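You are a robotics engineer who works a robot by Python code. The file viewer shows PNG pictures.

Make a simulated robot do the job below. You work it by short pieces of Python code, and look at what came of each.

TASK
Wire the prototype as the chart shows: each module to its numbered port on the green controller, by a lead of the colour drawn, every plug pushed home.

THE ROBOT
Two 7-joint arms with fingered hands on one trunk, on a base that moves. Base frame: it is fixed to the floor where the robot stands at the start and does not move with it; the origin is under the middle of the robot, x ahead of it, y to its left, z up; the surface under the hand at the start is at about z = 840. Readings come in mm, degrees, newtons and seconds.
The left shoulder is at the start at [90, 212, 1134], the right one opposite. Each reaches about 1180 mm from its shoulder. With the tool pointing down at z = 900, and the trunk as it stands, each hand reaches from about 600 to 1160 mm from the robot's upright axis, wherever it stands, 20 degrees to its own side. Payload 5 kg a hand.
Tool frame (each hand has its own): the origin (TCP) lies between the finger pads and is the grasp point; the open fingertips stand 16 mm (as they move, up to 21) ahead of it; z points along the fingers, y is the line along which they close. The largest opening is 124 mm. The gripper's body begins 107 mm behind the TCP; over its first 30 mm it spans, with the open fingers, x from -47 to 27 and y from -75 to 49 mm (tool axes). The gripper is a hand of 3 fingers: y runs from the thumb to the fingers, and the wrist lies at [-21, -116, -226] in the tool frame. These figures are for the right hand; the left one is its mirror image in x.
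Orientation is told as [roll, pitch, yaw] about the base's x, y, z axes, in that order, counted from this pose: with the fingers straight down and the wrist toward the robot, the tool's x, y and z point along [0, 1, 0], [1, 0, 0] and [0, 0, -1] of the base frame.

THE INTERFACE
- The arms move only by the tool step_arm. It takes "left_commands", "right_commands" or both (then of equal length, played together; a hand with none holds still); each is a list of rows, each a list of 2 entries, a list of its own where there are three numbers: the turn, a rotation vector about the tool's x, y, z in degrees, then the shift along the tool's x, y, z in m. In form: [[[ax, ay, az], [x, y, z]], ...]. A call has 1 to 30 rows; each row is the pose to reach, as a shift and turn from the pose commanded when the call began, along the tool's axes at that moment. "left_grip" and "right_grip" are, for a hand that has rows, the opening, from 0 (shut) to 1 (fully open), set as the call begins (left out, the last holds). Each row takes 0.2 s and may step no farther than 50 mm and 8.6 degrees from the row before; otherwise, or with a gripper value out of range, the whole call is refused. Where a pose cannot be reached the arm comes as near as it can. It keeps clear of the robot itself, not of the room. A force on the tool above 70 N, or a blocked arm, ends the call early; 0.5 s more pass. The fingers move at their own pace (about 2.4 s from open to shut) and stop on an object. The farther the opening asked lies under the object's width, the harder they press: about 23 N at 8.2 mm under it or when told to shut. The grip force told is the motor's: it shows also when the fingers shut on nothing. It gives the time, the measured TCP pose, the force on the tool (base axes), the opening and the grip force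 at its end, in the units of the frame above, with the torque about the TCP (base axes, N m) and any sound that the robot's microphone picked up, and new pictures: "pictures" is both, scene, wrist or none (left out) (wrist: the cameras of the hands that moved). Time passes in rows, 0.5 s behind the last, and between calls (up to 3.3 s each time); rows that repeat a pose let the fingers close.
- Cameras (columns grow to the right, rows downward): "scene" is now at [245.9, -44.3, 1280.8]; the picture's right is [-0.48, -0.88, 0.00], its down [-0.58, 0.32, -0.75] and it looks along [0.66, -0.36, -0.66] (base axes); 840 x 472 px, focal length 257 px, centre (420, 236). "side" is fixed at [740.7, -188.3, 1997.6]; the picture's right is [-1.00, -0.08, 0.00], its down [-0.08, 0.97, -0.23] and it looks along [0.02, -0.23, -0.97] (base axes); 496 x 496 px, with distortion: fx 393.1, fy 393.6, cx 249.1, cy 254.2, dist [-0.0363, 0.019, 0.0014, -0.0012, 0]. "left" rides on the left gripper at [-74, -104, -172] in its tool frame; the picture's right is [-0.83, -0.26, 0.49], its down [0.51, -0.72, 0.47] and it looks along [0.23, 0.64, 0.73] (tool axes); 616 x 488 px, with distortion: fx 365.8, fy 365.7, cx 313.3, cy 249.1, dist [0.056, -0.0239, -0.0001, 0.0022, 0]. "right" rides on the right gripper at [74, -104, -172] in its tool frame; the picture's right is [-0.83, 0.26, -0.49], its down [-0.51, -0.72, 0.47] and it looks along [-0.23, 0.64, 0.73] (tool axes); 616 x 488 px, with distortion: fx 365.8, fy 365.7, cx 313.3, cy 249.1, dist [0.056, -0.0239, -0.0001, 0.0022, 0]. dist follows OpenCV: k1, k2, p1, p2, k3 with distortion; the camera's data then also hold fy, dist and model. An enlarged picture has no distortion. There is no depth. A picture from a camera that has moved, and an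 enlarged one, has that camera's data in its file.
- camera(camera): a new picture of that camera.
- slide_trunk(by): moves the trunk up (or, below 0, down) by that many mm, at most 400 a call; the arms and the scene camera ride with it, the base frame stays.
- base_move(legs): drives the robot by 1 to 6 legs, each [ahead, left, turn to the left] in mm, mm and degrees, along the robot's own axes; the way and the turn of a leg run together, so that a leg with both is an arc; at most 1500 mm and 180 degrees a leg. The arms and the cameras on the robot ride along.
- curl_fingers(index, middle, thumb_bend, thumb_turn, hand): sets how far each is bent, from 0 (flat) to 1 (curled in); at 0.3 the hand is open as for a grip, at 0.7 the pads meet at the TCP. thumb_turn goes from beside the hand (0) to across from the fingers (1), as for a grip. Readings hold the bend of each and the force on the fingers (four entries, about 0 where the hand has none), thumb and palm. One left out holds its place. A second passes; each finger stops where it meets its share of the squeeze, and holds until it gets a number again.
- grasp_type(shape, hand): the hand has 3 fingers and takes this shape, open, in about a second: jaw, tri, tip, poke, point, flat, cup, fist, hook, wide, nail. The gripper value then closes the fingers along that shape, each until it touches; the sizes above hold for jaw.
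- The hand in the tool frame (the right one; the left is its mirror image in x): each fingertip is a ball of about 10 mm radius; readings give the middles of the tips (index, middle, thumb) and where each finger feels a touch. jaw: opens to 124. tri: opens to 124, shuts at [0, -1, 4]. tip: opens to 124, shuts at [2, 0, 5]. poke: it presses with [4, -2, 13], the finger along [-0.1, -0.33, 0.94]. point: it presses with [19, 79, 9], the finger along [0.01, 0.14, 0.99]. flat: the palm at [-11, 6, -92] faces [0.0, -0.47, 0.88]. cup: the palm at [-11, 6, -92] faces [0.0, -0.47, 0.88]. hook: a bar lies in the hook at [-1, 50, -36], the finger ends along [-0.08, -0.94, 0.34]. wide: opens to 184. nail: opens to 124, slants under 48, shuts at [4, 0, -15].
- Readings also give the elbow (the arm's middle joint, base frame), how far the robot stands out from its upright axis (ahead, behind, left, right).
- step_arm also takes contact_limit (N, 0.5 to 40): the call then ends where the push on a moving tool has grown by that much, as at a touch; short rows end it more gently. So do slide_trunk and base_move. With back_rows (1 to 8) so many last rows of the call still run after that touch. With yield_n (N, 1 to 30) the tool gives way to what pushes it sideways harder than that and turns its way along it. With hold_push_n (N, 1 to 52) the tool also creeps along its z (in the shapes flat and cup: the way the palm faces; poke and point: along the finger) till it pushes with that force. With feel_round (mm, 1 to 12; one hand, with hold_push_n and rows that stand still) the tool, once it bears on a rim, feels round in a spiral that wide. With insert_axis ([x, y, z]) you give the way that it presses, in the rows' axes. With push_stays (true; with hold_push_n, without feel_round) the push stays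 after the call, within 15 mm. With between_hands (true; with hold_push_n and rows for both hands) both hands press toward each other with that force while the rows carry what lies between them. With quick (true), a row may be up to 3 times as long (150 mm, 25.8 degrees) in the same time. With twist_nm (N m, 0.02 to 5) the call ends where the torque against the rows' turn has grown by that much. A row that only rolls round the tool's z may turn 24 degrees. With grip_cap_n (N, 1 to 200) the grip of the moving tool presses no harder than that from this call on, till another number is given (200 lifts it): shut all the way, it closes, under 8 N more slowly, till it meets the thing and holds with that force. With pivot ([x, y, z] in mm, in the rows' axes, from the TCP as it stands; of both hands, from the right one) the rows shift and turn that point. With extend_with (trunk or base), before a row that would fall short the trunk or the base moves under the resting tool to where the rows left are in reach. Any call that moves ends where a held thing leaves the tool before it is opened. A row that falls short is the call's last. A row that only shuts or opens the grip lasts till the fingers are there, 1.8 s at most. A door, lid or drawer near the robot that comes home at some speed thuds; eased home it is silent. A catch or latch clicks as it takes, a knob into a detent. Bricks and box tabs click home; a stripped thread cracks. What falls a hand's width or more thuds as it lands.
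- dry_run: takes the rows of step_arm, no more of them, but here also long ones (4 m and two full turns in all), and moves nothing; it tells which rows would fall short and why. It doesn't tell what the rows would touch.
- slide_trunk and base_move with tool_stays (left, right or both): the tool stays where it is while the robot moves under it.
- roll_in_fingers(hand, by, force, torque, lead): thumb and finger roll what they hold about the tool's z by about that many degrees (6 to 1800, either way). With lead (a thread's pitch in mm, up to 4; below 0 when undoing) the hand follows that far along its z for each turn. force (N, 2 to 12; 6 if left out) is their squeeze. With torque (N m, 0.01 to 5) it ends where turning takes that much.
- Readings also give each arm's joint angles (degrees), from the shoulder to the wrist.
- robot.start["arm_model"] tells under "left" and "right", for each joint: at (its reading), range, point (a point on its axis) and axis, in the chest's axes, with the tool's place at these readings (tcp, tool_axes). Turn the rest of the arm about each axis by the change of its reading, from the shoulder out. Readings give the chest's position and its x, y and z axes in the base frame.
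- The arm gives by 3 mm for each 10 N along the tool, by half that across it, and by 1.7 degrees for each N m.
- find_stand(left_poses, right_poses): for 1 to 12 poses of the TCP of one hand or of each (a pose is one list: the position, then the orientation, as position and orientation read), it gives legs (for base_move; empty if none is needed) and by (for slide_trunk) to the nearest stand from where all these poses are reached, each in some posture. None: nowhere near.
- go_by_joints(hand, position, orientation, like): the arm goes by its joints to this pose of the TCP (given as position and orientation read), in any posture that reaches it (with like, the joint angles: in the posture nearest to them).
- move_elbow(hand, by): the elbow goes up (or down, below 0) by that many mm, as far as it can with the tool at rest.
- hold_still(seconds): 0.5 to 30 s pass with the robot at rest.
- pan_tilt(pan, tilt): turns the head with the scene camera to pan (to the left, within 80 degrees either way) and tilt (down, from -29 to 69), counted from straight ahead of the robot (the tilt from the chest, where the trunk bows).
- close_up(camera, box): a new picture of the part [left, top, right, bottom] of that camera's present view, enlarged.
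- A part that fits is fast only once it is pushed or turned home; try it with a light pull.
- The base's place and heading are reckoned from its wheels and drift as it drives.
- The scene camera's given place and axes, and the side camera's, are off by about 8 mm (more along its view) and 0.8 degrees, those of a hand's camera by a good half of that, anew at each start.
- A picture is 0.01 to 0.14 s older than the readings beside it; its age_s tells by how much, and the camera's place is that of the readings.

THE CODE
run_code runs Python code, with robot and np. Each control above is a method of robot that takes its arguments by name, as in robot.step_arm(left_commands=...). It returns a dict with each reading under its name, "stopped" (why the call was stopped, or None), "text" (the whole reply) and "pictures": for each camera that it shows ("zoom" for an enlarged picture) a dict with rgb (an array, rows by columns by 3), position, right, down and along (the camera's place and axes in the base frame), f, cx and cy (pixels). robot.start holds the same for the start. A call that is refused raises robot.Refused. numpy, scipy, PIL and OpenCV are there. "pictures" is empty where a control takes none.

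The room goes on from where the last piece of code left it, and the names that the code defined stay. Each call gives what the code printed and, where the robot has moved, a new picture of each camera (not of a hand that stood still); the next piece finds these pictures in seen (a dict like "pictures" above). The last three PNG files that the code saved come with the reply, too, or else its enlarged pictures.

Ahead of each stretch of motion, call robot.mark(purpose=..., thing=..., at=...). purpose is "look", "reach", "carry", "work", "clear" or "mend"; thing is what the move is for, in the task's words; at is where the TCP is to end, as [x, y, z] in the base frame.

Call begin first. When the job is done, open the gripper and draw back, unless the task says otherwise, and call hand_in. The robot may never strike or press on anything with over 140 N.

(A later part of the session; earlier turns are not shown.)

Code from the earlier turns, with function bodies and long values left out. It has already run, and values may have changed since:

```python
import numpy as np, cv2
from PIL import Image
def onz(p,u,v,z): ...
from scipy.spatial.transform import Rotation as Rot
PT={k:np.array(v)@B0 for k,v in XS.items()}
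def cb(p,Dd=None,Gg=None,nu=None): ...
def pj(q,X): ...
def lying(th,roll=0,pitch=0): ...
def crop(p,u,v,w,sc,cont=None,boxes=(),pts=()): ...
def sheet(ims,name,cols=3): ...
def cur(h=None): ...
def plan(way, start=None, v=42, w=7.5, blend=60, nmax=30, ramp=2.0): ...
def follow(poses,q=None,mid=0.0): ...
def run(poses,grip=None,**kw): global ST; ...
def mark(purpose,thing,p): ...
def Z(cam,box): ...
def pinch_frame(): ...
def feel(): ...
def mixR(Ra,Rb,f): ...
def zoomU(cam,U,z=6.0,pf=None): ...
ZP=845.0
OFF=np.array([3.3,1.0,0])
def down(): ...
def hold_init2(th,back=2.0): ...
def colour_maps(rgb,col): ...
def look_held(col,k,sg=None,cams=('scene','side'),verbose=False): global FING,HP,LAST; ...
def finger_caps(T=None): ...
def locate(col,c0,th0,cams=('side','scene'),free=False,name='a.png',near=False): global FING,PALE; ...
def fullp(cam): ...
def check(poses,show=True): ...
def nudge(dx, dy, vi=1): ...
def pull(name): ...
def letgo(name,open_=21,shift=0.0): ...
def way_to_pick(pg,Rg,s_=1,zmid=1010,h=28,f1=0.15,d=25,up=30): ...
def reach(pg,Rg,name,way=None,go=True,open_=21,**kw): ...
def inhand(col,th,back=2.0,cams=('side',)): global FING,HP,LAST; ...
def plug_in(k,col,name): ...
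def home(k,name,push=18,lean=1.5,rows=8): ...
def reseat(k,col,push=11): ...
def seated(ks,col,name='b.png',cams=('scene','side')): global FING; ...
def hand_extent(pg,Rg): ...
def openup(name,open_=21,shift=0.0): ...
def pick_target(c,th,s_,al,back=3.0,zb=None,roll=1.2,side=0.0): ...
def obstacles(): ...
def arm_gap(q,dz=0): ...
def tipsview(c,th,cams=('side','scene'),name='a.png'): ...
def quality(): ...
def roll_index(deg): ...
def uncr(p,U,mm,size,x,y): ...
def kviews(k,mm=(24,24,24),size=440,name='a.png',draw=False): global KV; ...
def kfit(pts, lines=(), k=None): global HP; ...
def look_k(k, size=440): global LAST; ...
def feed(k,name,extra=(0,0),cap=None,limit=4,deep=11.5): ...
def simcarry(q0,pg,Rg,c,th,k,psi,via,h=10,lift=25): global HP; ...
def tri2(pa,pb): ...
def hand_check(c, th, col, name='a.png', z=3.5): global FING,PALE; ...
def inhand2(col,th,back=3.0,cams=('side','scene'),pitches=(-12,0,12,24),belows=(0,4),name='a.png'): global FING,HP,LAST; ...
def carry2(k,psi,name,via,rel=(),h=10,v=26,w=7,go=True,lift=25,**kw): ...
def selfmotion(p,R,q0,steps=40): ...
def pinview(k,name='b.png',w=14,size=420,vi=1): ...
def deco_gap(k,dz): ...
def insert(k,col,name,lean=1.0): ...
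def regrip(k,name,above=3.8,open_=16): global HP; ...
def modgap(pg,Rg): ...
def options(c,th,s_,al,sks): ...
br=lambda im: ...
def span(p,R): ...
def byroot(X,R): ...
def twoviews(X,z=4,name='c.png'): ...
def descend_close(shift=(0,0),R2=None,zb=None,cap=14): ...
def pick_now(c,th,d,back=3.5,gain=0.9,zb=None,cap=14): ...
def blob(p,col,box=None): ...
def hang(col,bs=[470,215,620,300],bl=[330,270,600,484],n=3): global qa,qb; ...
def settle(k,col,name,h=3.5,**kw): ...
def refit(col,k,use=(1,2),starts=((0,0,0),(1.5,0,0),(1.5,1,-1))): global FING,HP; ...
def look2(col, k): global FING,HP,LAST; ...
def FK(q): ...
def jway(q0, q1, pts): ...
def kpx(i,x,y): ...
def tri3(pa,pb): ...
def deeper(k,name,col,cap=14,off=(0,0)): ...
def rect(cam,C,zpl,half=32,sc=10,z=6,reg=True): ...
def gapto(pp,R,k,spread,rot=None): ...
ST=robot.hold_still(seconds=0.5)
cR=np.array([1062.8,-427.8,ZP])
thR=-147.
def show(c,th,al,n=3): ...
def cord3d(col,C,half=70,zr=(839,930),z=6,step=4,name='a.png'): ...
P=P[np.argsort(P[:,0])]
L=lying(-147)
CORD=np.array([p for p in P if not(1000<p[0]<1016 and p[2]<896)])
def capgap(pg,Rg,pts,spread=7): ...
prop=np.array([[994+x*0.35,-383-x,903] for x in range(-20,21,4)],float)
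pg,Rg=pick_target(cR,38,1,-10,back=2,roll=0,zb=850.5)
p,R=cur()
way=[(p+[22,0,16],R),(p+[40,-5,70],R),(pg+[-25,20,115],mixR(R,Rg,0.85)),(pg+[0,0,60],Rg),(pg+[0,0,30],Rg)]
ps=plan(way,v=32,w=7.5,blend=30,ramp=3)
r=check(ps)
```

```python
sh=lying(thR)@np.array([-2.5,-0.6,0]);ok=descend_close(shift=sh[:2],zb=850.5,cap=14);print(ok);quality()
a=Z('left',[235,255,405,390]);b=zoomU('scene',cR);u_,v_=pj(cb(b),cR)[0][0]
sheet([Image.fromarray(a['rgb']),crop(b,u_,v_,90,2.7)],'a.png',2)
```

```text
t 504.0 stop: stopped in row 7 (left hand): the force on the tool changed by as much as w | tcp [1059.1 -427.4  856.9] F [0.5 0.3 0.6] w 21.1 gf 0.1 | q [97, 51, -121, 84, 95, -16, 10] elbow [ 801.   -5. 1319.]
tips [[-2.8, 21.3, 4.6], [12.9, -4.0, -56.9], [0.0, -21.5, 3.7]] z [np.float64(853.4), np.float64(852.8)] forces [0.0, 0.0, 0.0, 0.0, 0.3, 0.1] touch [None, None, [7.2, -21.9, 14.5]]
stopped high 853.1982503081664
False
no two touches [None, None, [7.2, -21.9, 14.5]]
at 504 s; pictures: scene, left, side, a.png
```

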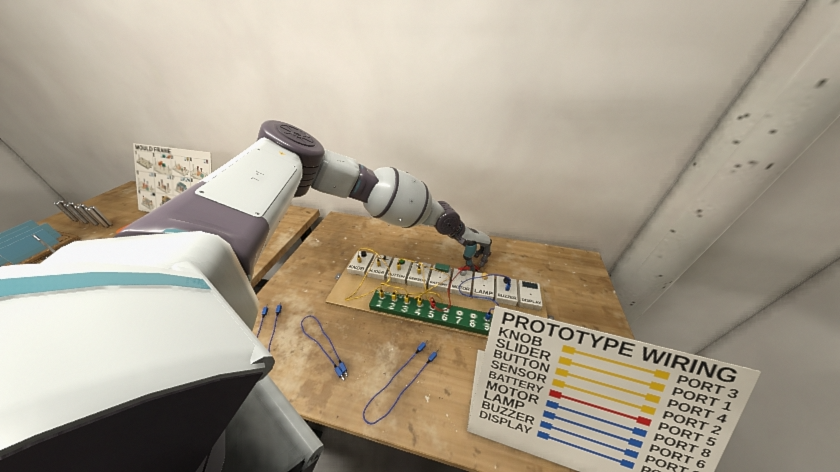

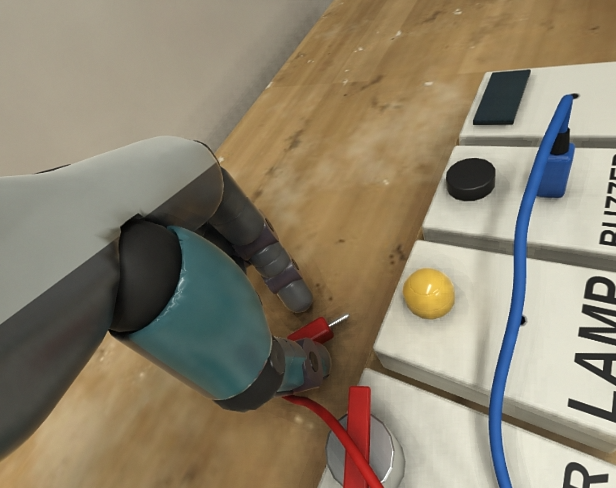

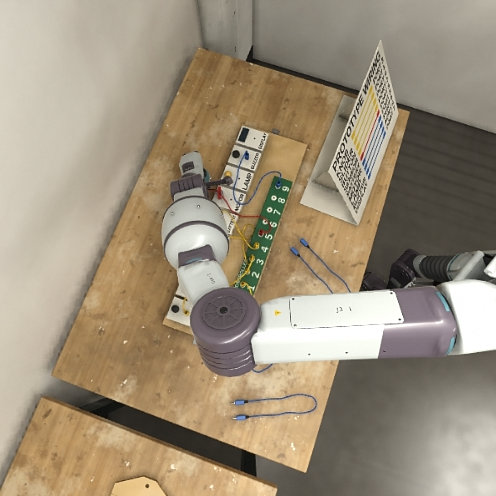

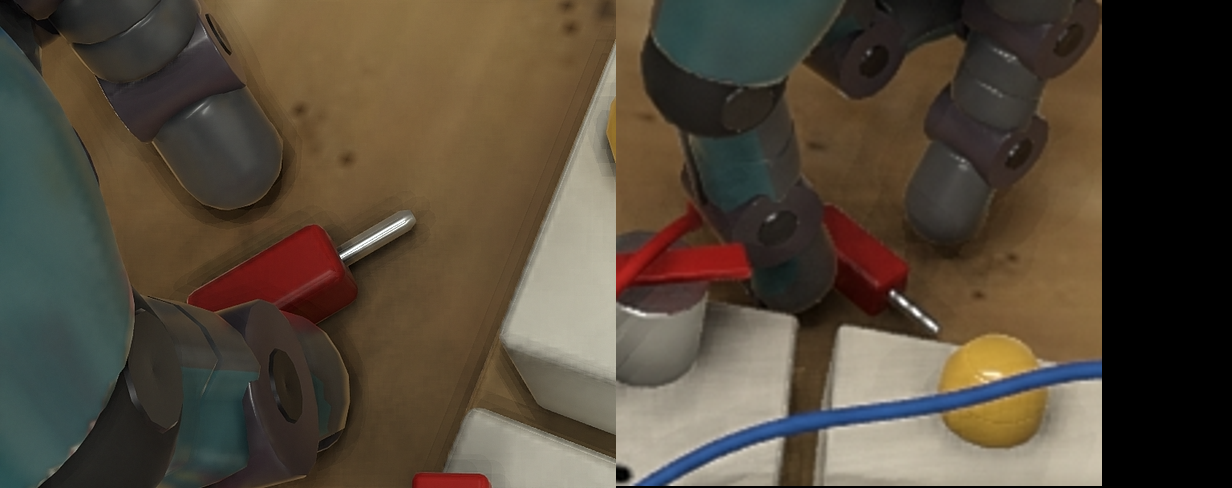

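```python
p,R=cur();m,_=pinch_frame();g=p+R@m
_,R2=pick_target(cR,41,1,-2,back=2,roll=0,zb=850.5)
ps=[]
for f in(0.3,0.7,1,1,1): Rr=mixR(R,R2,f);ps.append((g-Rr@m+[0,0,-0.8*f],Rr))
run(ps,grip=0.0,hold_push_n=3,insert_axis=down(),grip_cap_n=9);feel();quality()
a=Z('left',[235,255,405,390]);b=zoomU('scene',cR);u_,v_=pj(cb(b),cR)[0][0]
sheet([Image.fromarray(a['rgb']),crop(b,u_,v_,90,2.7)],'a.png',2)
```

```text
t 505.6 stop:  | tcp [1058.9 -427.9  856.8] F [-0.9 -0.4  3.2] w 7.6 gf 8.8 | q [97, 51, -121, 90, 58, -22, 45] elbow [ 802.   -6. 1324.]
tips [[-3.0, 13.1, 4.6], [13.4, -4.0, -65.8], [0.9, -13.7, 3.0]] z [np.float64(852.7), np.float64(853.4)] forces [9.2, 0.1, 0.0, 0.0, 11.2, 0.0] touch [[-2.6, 6.0, 5.0], None, [-0.6, -8.1, 7.2]]
touches below the pinch line [0.8 3.8] pinch height 853.0
at 506 s; pictures: scene, left, side, a.png
```

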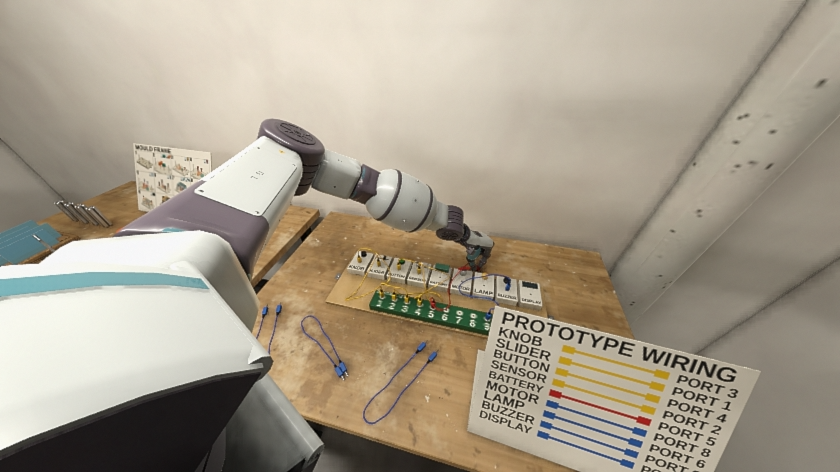

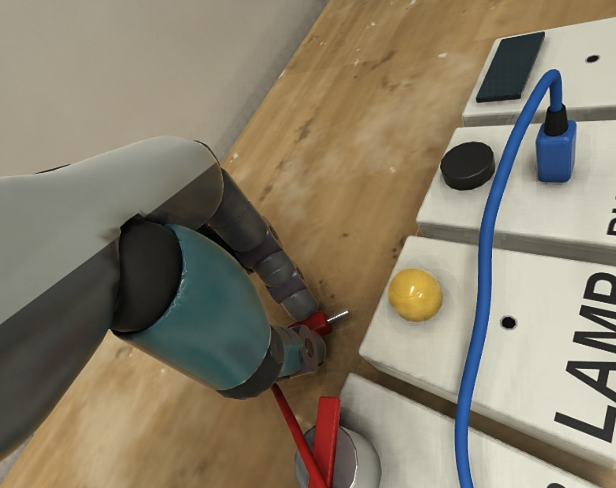

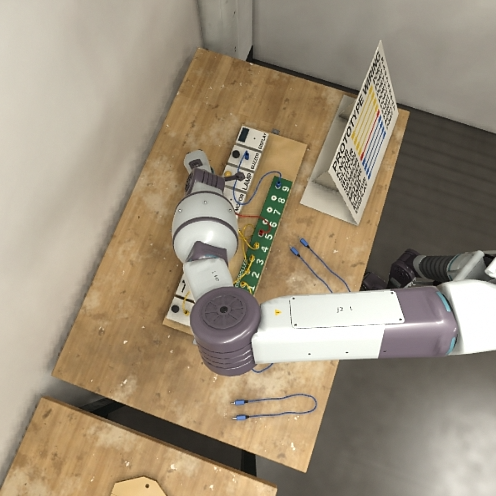

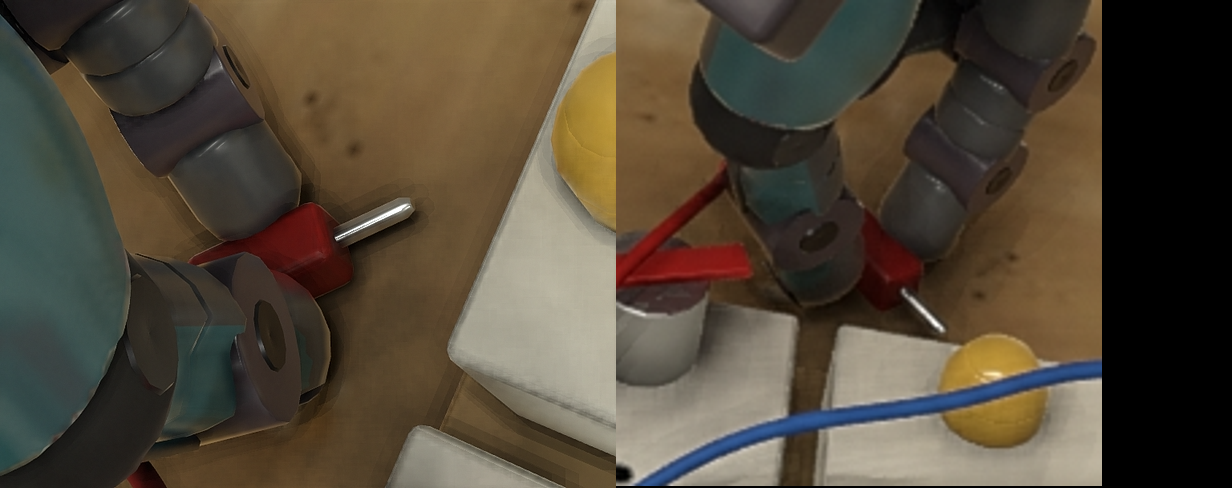

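```python
p,R=cur();m,_=pinch_frame();g=p+R@m
def at(gx,dth): Rr=Rot.from_euler('z',dth,degrees=True).as_matrix()@R;return (np.array(gx,float)-Rr@m,Rr)
way=[at(g+[3,0,3],2),at([1110,-418,g[2]+3.5],45),at([1145,-398,g[2]+3.5],85),at([1162,-386,g[2]+2.5],116)]
ps=plan(way,v=12,w=7,blend=30,ramp=2);r=check(ps)
if 'every row is in reach' in r['text']:
    mark('carry','swing the red plug round so it can be taken for plugging',way[-1][0]);run(ps,grip_cap_n=9);feel()
    twoviews([1130,-380,850],z=6)
```

```text
19 rows; model ok True margin 22 arm clr(chart,table,wall) [205. 127. 138.] hand clr [228.  14.  75.] end q [ 84.  30. -96.  58.  53. -93. 131.] elbow [ 823. -176. 1233.]
dry: every row is in reach
t 509.7 stop:  | tcp [1162.6 -384.5  857.5] F [ 0.2 -0.  -0.3] w 7.5 gf 8.6 | q [83, 30, -94, 58, 52, -93, 131] elbow [ 820. -173. 1232.]
tips [[-3.0, 13.1, 4.6], [12.6, -1.8, -70.5], [0.9, -13.7, 3.0]] z [np.float64(853.3), np.float64(854.2)] forces [8.7, 0.0, 0.0, 0.1, 8.9, 0.0] touch [[-2.8, 6.2, 5.5], None, [0.5, -5.9, 3.8]]
at 510 s; pictures: scene, left, side, c.png
```

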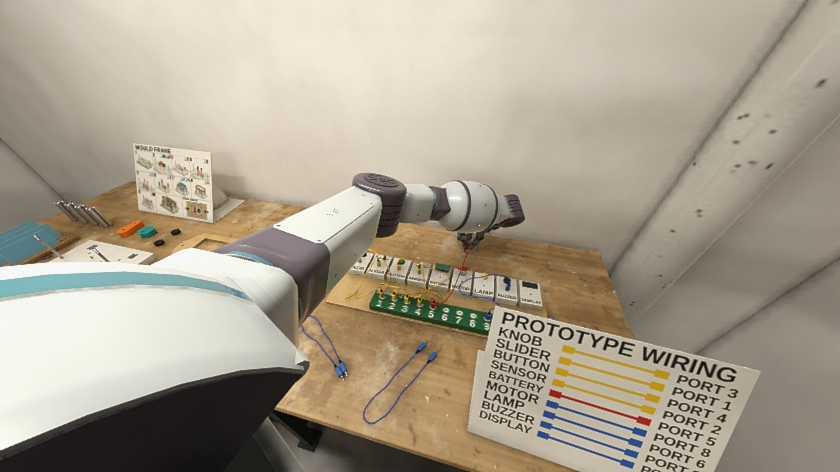

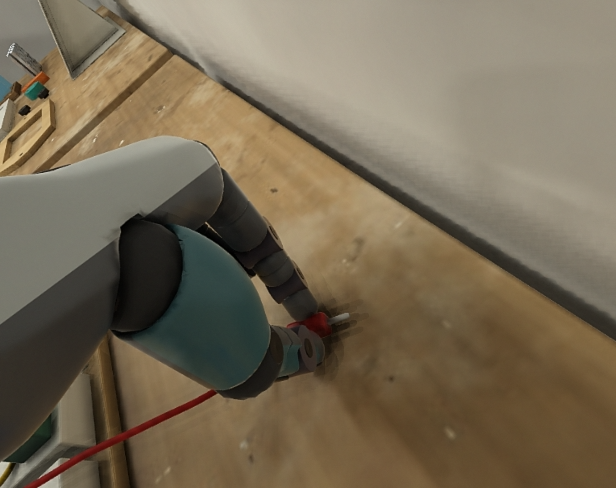

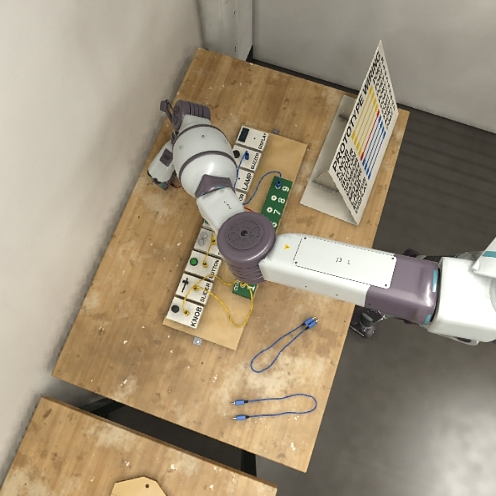

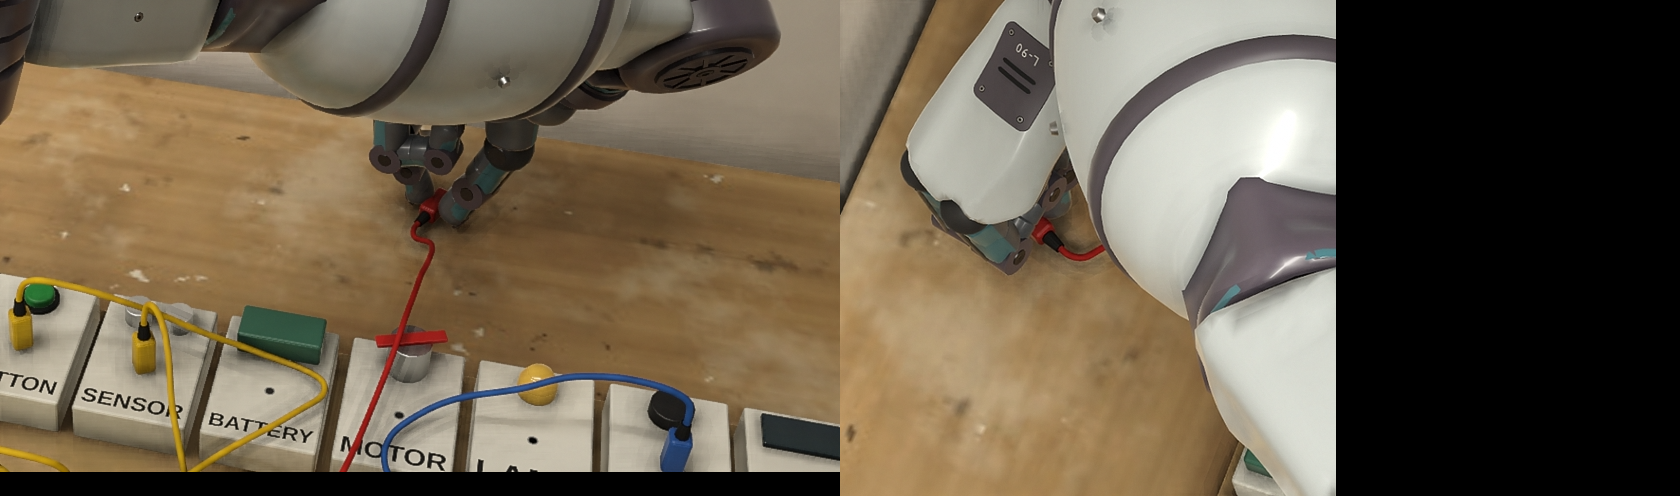

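```python
p,R=cur();mark('clear','red plug',p+[0,0,30])
run([(p+[0,0,-0.6],R)]*3+[(p+[0,0,3],R),(p+[0,0,14],R),(p+[0,0,30],R)],grip=22/124)
c,th=locate('R',np.array([1160,-385,ZP]),-30,cams=('scene','left'),near=True);twoviews([1150,-380,850],z=6)
```

```text
t 512.6 stop:  | tcp [1161.9 -385.2  888.7] F [ 0.4 -0.1  0.1] w 21.4 gf 0.0 | q [85, 31, -95, 61, 53, -96, 131] elbow [ 825. -165. 1248.]
plug at [1150.6 -378.8  844.8] th -55.0 change [ -9.4   6.2  -0.2 -25.    1.5  -2.6]
at 513 s; pictures: scene, left, side, a.png, c.png
```

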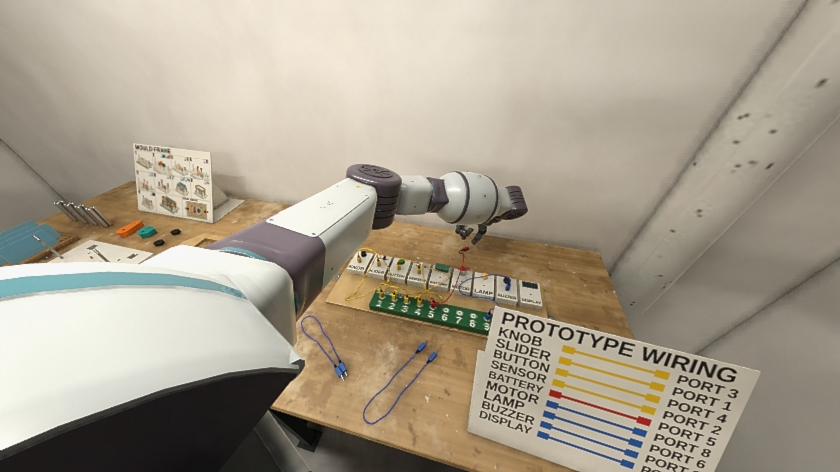

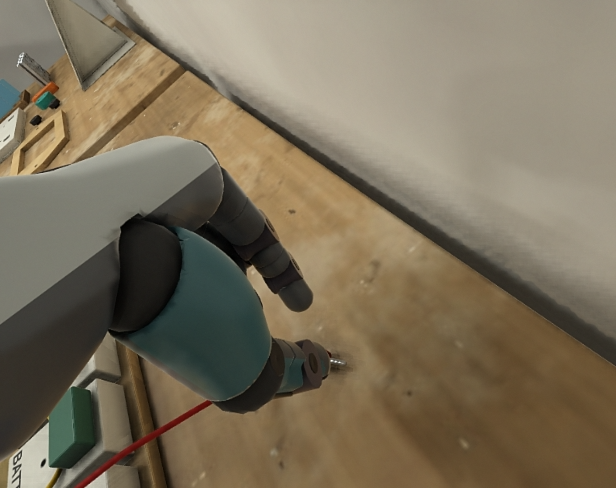

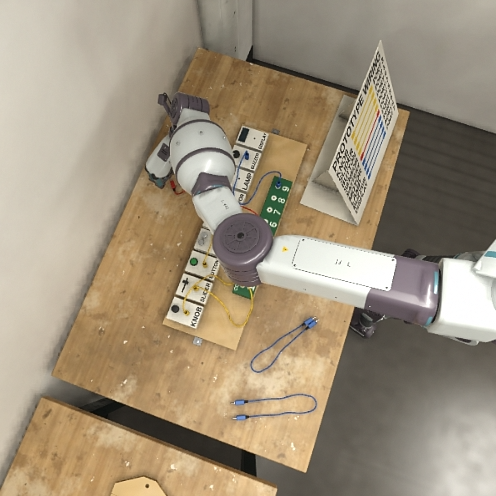

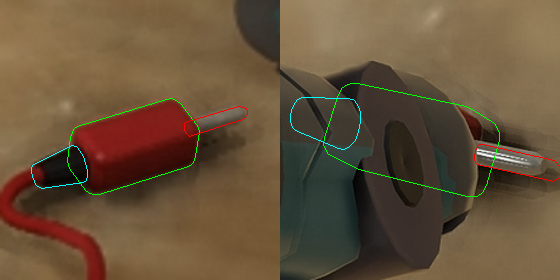

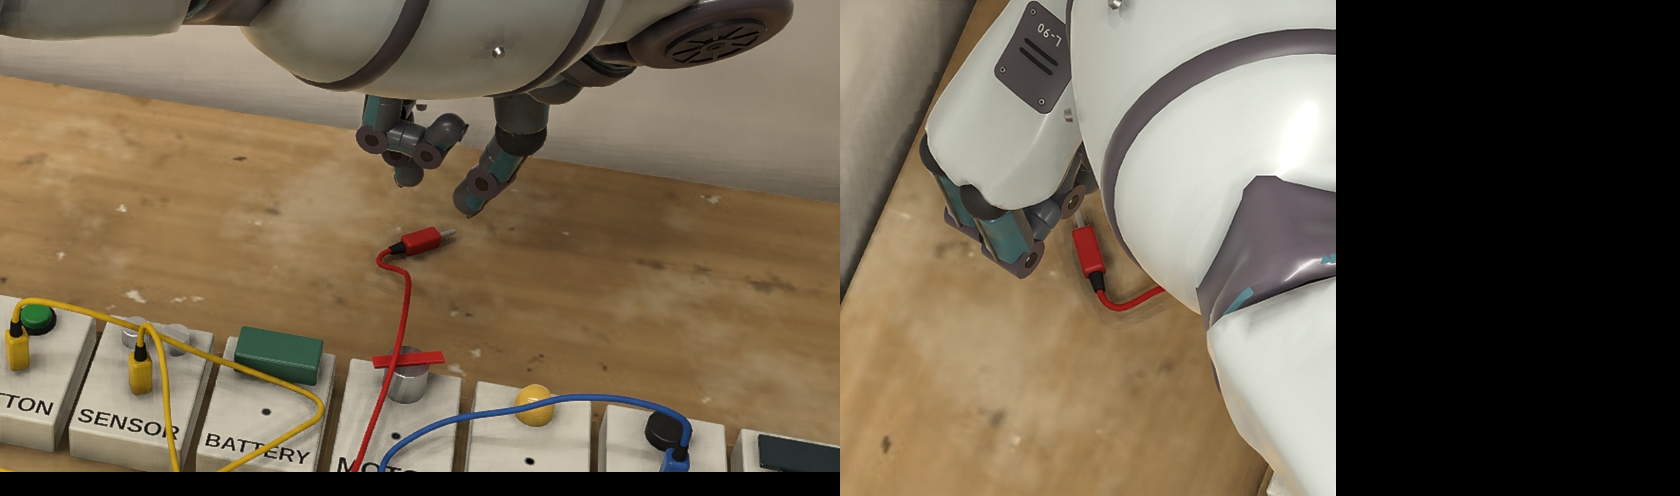

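```python
cR,thR=locate('R',c,th,cams=('side','scene'))
options(cR,thR,1,57,[0,5,10])
pg,Rg=pick_target(cR,thR+3,1,57,back=3.3,roll=0.5)
p,R=cur();m,_=pinch_frame()
def via(gx,th,al): 
    _,Rr=pick_target(cR,th,1,al,back=0,roll=0);return (np.array(gx,float)-Rr@m,Rr)
way=[via([1150,-385,915],120,3),via([1135,-385,945],60,12),via([1130,-385,955],5,30),via([1140,-380,935],-38,50),(pg+[0,0,50],Rg),(pg+[0,0,28],Rg)]
ps=plan(way,v=30,w=7.8,blend=40,ramp=2);r=check(ps);o=follow(ps);print([arm_gap(a[4])[0] for a in o]);print([modgap(*a) for a in ps]);print([np.degrees(a[4]).round().astype(int).tolist() for a in o[::4]])
```

```text
plug at [1150.5 -379.4  845.3] th -53.0 change [-0.1 -0.6  0.3  2.   1.1 -0.3]
0 module gap 43 cam [1114. -165.  880.] [(50, [323.0, 18.0, 98.0], [60, 47, -62, 52, -37, 65, 13], [746.0, -12.0, 1144.0], 65)]
5 module gap 40 cam [1096. -169.  880.] [(55, [336.0, 18.0, 118.0], [59, 49, -63, 57, -34, 57, 15], [738.0, 8.0, 1149.0], 60)]
10 module gap 37 cam [1078. -174.  880.] [(60, [343.0, 18.0, 131.0], [58, 52, -66, 62, -31, 49, 16], [732.0, 25.0, 1156.0], 53)]
30 rows; model ok True margin 2 arm clr(chart,table,wall) [229. 104. 109.] hand clr [247.  45.  83.] end q [  97.   46. -139.   58.   29.   58.  -14.] elbow [ 813.  -44. 1309.]
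dry: every row is in reach
[164, 168, 173, 178, 181, 184, 185, 185, 187, 189, 193, 197, 202, 203, 203, 202, 199, 195, 193, 191, 189, 179, 171, 165, 162, 158, 156, 144, 127, 115]
[127, 123, 120, 118, 117, 115, 112, 110, 109, 108, 109, 110, 112, 112, 113, 114, 115, 117, 119, 122, 125, 112, 98, 90, 89, 93, 88, 78, 67, 59]
[[86, 33, -95, 64, 52, -95, 129], [90, 40, -100, 78, 46, -84, 108], [93, 47, -104, 87, 41, -69, 87], [96, 52, -107, 91, 43, -51, 60], [99, 56, -113, 94, 42, -32, 35], [114, 54, -136, 92, 60, -6, 0], [113, 52, -144, 82, 36, 25, 2], [98, 46, -139, 60, 28, 58, -13]]
at 513 s; pictures: scene, side, a.png
```

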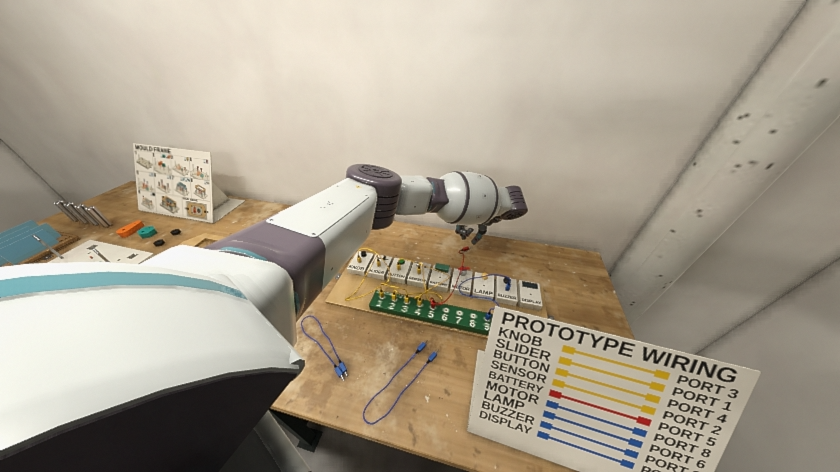

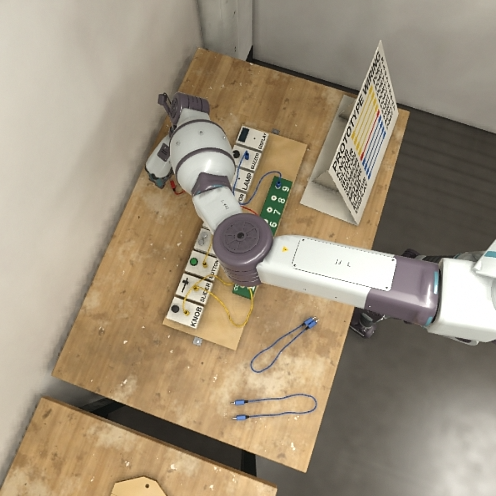

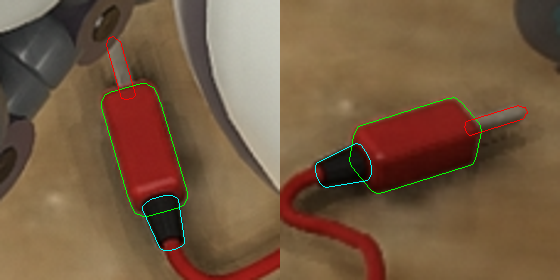

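```python
mark('reach','free plug of the red lead',pg);run(ps)
print('arm gap',arm_gap(np.radians(ST['left_joint angles']),-28))
c2,th2=locate('R',cR,thR,cams=('side','scene'),near=True,name='c.png')
tipsview(c2,th2,name='b.png');d=hand_check(c2,th2,'R')
```

```text
t 519.3 stop:  | tcp [1140.2 -375.6  883.2] F [-0.4 -0.  -0.3] w 21.4 gf 0.1 | q [90, 50, -122, 59, 14, 55, -7] elbow [ 796.  -14. 1280.]
arm gap (85, array([1056., -130., 1067.]), array([957., -95., 909.]))
plug at [1183.6 -365.8  845.3] th -26.5 change [33.  13.6  0.3 26.5 -0.  -0.5]
by reading (along, across, up) [-29.3 -26.1  34.5]
pinch from plug centre (along, across, up) [-30.8 -29.7  33.4] | view shift [0.8 0.1 1.4] | by reading [-29.3 -26.1  34.5]
at 519 s; pictures: scene, left, side, c.png, b.png, a.png
```

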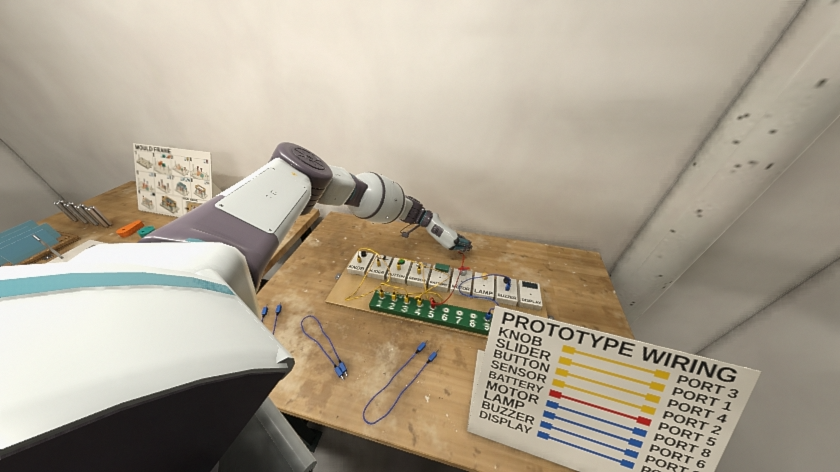

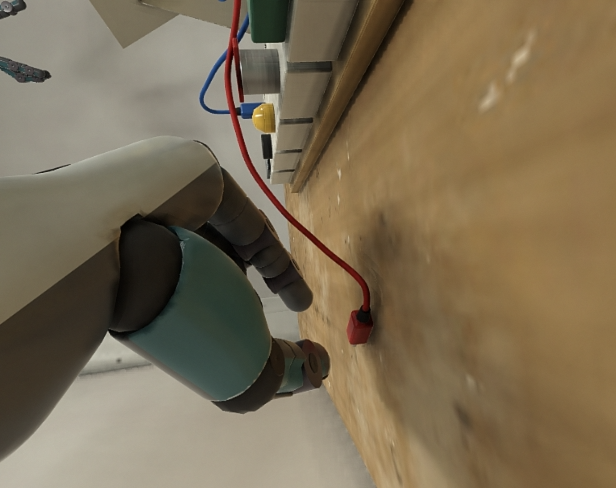

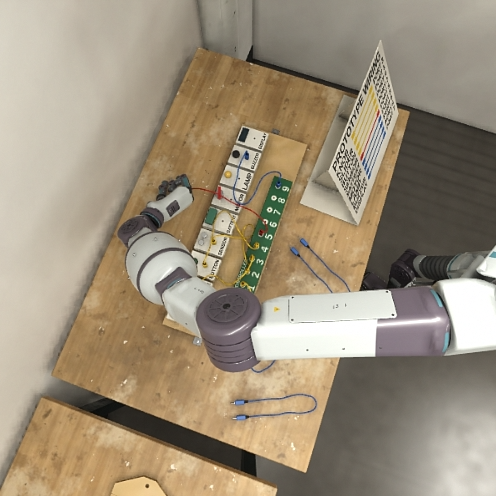

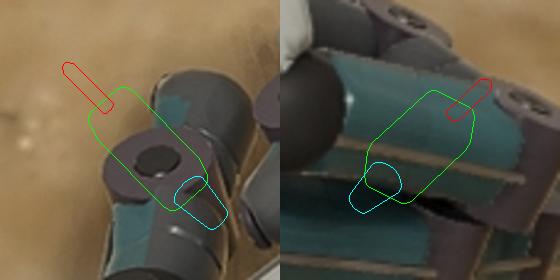

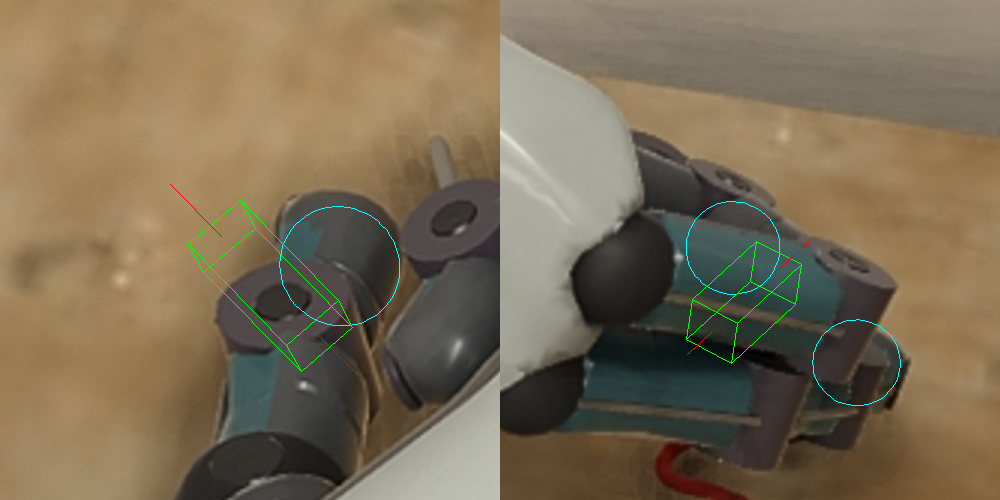

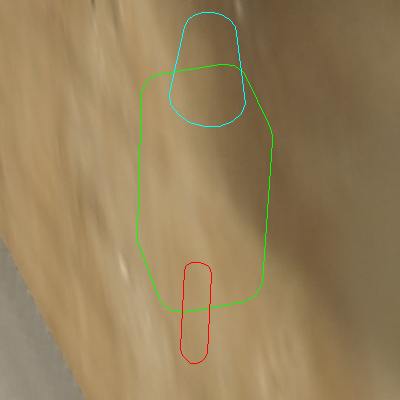

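```python
tipsview(cR,thR,name='b.png');d=hand_check(cR,thR,'R')
```

```text
by reading (along, across, up) [-5.6 -1.9 34.5]
pinch from plug centre (along, across, up) [-4.  -4.1 33.4] | view shift [-0.6 -1.2  1.5] | by reading [-5.6 -1.9 34.5]
at 519 s; pictures: b.png, a.png
```

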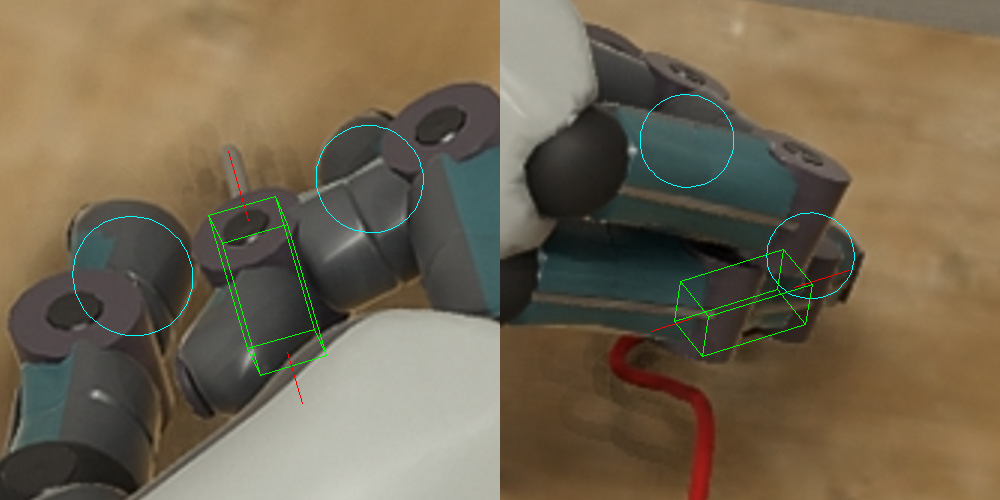

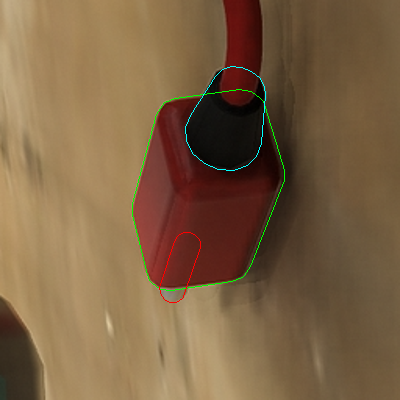

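```python
ok=pick_now(cR,thR,np.array([-3.7,-2.8,33.4]),back=3.5,cap=14)
```

```text
t 522.0 stop: stopped in row 11 (left hand): the force on the tool changed by as much as  | tcp [1144.5 -373.2  854.5] F [0.2 0.4 1.1] w 18.9 gf 0.1 | q [86, 48, -121, 54, 15, 57, -8] elbow [ 796.  -29. 1257.]
tips [[-1.5, 21.3, 5.4], [12.6, -3.5, -57.1], [0.5, -22.0, 3.7]] z [np.float64(851.9), np.float64(851.3)] forces [0.0, 0.1, 0.0, 0.1, 1.7, 0.1] touch [None, None, [-2.6, -25.8, 17.0]]
t 524.1 stop:  | tcp [1144.2 -375.2  855.6] F [ 1.1 -1.2  5.6] w 0.1 gf 14.0 | q [86, 48, -121, 54, 15, 57, -8] elbow [ 799.  -31. 1257.]
tips [[-4.8, 11.7, 6.0], [13.3, -2.7, -71.5], [1.0, -14.2, 3.7]] z [np.float64(849.3), np.float64(853.3)] forces [21.5, 0.0, 0.1, 0.0, 16.2, 0.0] touch [[-3.7, 7.9, 8.9], None, [-0.3, -6.3, 5.1]]
held True
touches below the pinch line [ 1.5 -0. ] pinch height 851.3
at 524 s; pictures: scene, left, side, a.png
```

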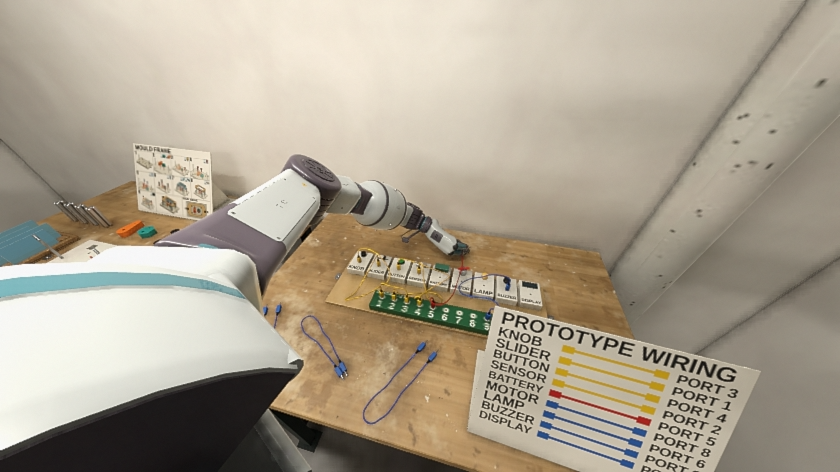

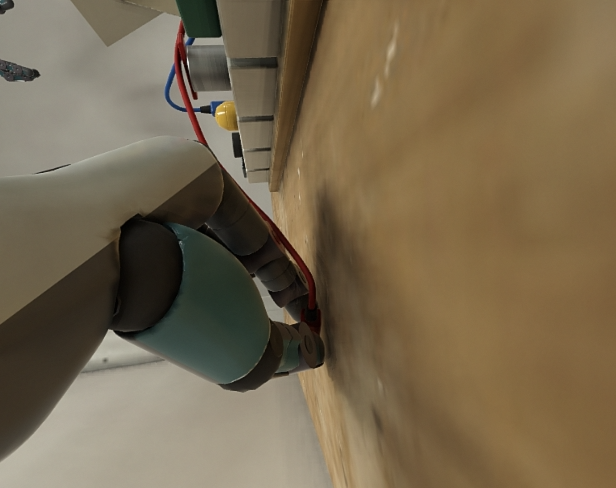

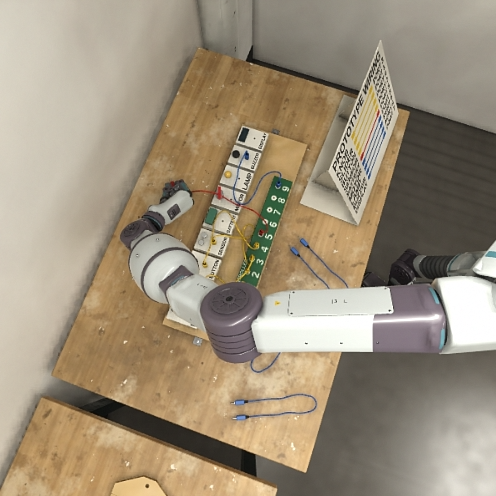

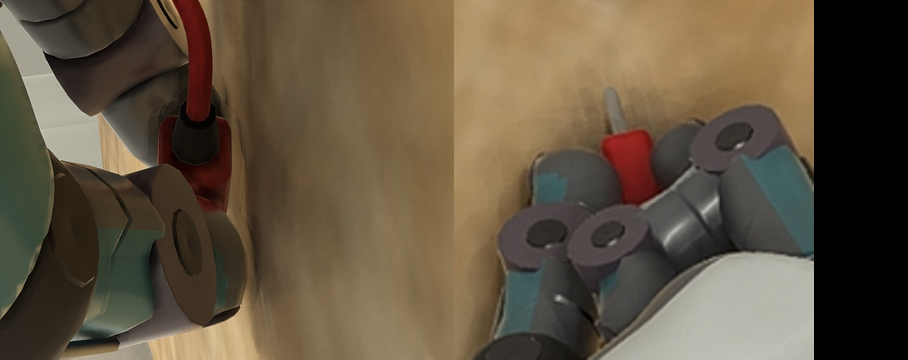

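```python
P=cord3d('Y',PT['battery']+[0,0,15],half=75,zr=(874,960),step=4);P=P[np.argsort(np.arctan2(P[:,1]-PT['battery'][1],P[:,0]-PT['battery'][0])%(2*np.pi))]
print((P-PT['battery']).round(0).astype(int).tolist())
ims=[rect(cam,PT['battery'],PT['battery'][2],half=80,sc=4,z=5,reg=False) for cam in('scene','side')];sheet(ims,'b.png',2)
```

```text
[[22, 4, 3], [22, 9, 5], [21, 15, 7], [20, 21, 10], [18, 27, 14], [15, 33, 18], [13, 39, 22], [11, 45, 26], [9, 51, 30], [10, 63, 15], [8, 57, 34], [7, 63, 37], [8, 72, 11], [4, 61, -1], [4, 69, 44], [4, 74, 6], [3, 74, 45], [2, 62, 32], [0, 64, 41], [-1, 66, 49], [-4, 69, 23], [-4, 72, 47], [-5, 74, 54], [-5, 62, 49], [-6, 74, 5], [-9, 61, 54], [-16, 60, 61], [-21, 60, 68], [-26, 56, 62], [-28, 60, 78], [-29, 53, 54], [-34, 52, 53], [-38, 50, 49], [-48, 57, 78], [-43, 48, 42], [-54, 57, 80], [-48, 47, 42], [-52, 45, 35], [-52, 43, 29], [-57, 44, 37], [-57, 43, 33], [-62, 40, 28], [-73, 34, 13], [-72, 32, 6], [-72, 30, -1], [-73, 29, 11], [-72, 26, 2], [-61, 20, 10], [-70, 20, 19], [-57, 16, 11], [-41, 10, 77], [-54, 13, 11], [-68, 15, 0], [-50, 9, 11], [-36, 5, 71], [-46, 6, 12], [-72, 8, 37], [-74, 5, 43], [-43, 2, 12], [-31, 0, 64], [-40, -1, 13], [-36, -5, 12], [-26, -5, 56], [-32, -9, 13], [-28, -12, 13], [-21, -11, 49], [-24, -15, 12], [-19, -19, 11], [-16, -16, 42], [-15, -22, 12], [-10, -22, 32], [-11, -25, 11], [-7, -28, 11], [-3, -26, 22], [-2, -29, 11], [4, -30, 8], [16, -22, 2], [19, -17, 1], [20, -12, 1], [21, -7, 1], [22, -1, 2]]
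at 524 s; pictures: b.png
```

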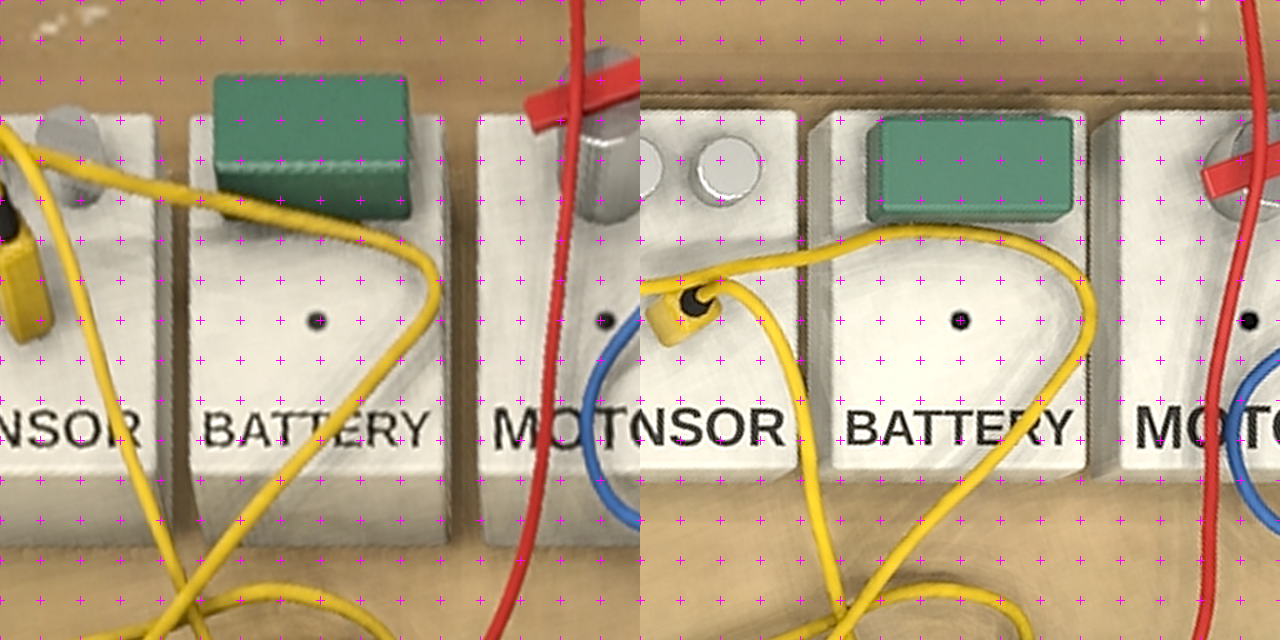

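```python
HP=hold_init2(thR+3,3.5)
via=[([1135,-335,925],0.2),([1105,-295,960],0.45),([1040,-295,965],0.78)]
carry2('battery',-80,'red plug to the battery',via,rel=[[25,4,22]],h=12,go=False,lift=22)
```

```text
21 rows; model ok True margin 1 arm clr(chart,table,wall) [337.  75. 109.] hand clr [319.  20. 109.] end q [ 114.   56. -146.   84.   -8.   43.  118.] elbow [ 779.   38. 1401.]
dry: every row is in reach
arm gap 91
at 524 s; pictures: scene, side
```

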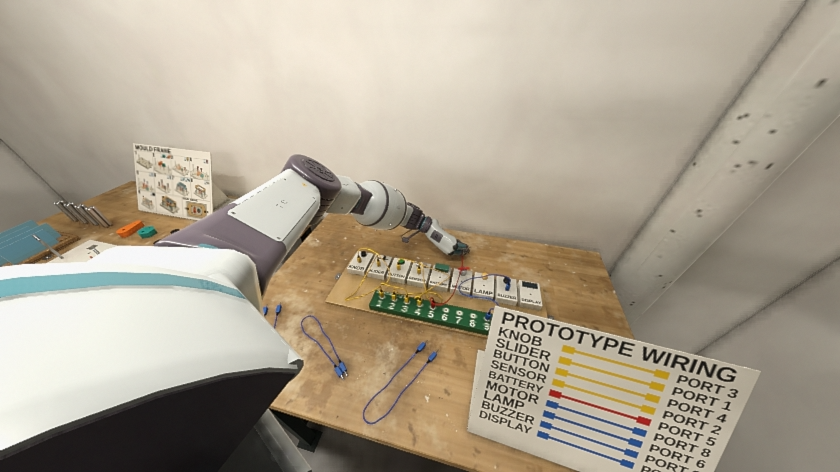

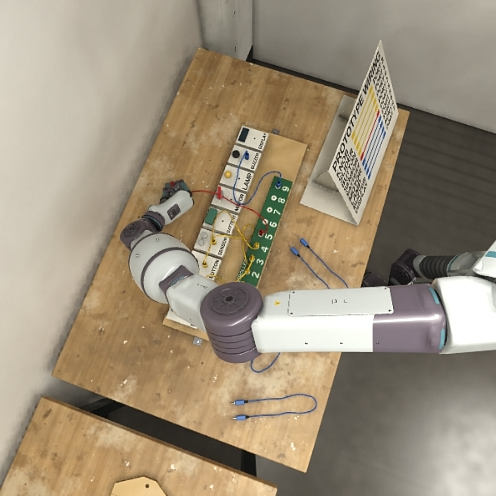

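```python
if carry2('battery',-80,'red plug to the battery',via,rel=[[25,4,22]],h=12,go=True,lift=22):
    tip=look_held('R','battery');pinview('battery',name='c.png');twoviews(PT['battery']+[-30,-50,15],z=4,name='b.png');print(deco_gap('battery',-26))
```

```text
21 rows; model ok True margin 1 arm clr(chart,table,wall) [337.  75. 109.] hand clr [319.  20. 109.] end q [ 114.   56. -146.   84.   -8.   43.  118.] elbow [ 779.   38. 1401.]
dry: every row is in reach
arm gap 91
t 528.8 stop:  | tcp [ 963.  -308.8  919.5] F [-0.1 -0.2 -0.2] w 0.1 gf 6.2 | q [102, 62, -124, 84, -28, 47, 131] elbow [ 757.   75. 1344.]
tips [[-3.3, 11.0, 5.5], [13.3, -2.7, -71.5], [0.6, -14.1, 5.4]] z [np.float64(916.1), np.float64(915.3)] forces [9.6, 0.0, 0.1, 0.0, 9.6, 0.1] touch [[-1.5, 5.4, 7.1], None, [-0.1, -6.0, 4.6]]
fit change [-2.1  0.1 -1.8 -2.9  1.2 -0.6] | tip-socket [ 4.21  0.53 11.17] | tilt u,v deg [1.  1.1] | rel pinch [0.6 2.8 2.4] | vis-read [ 3.3  0.8 -0.1]
px per mm 15.3
1.3
at 529 s; pictures: scene, left, side, a.png, c.png, b.png
```

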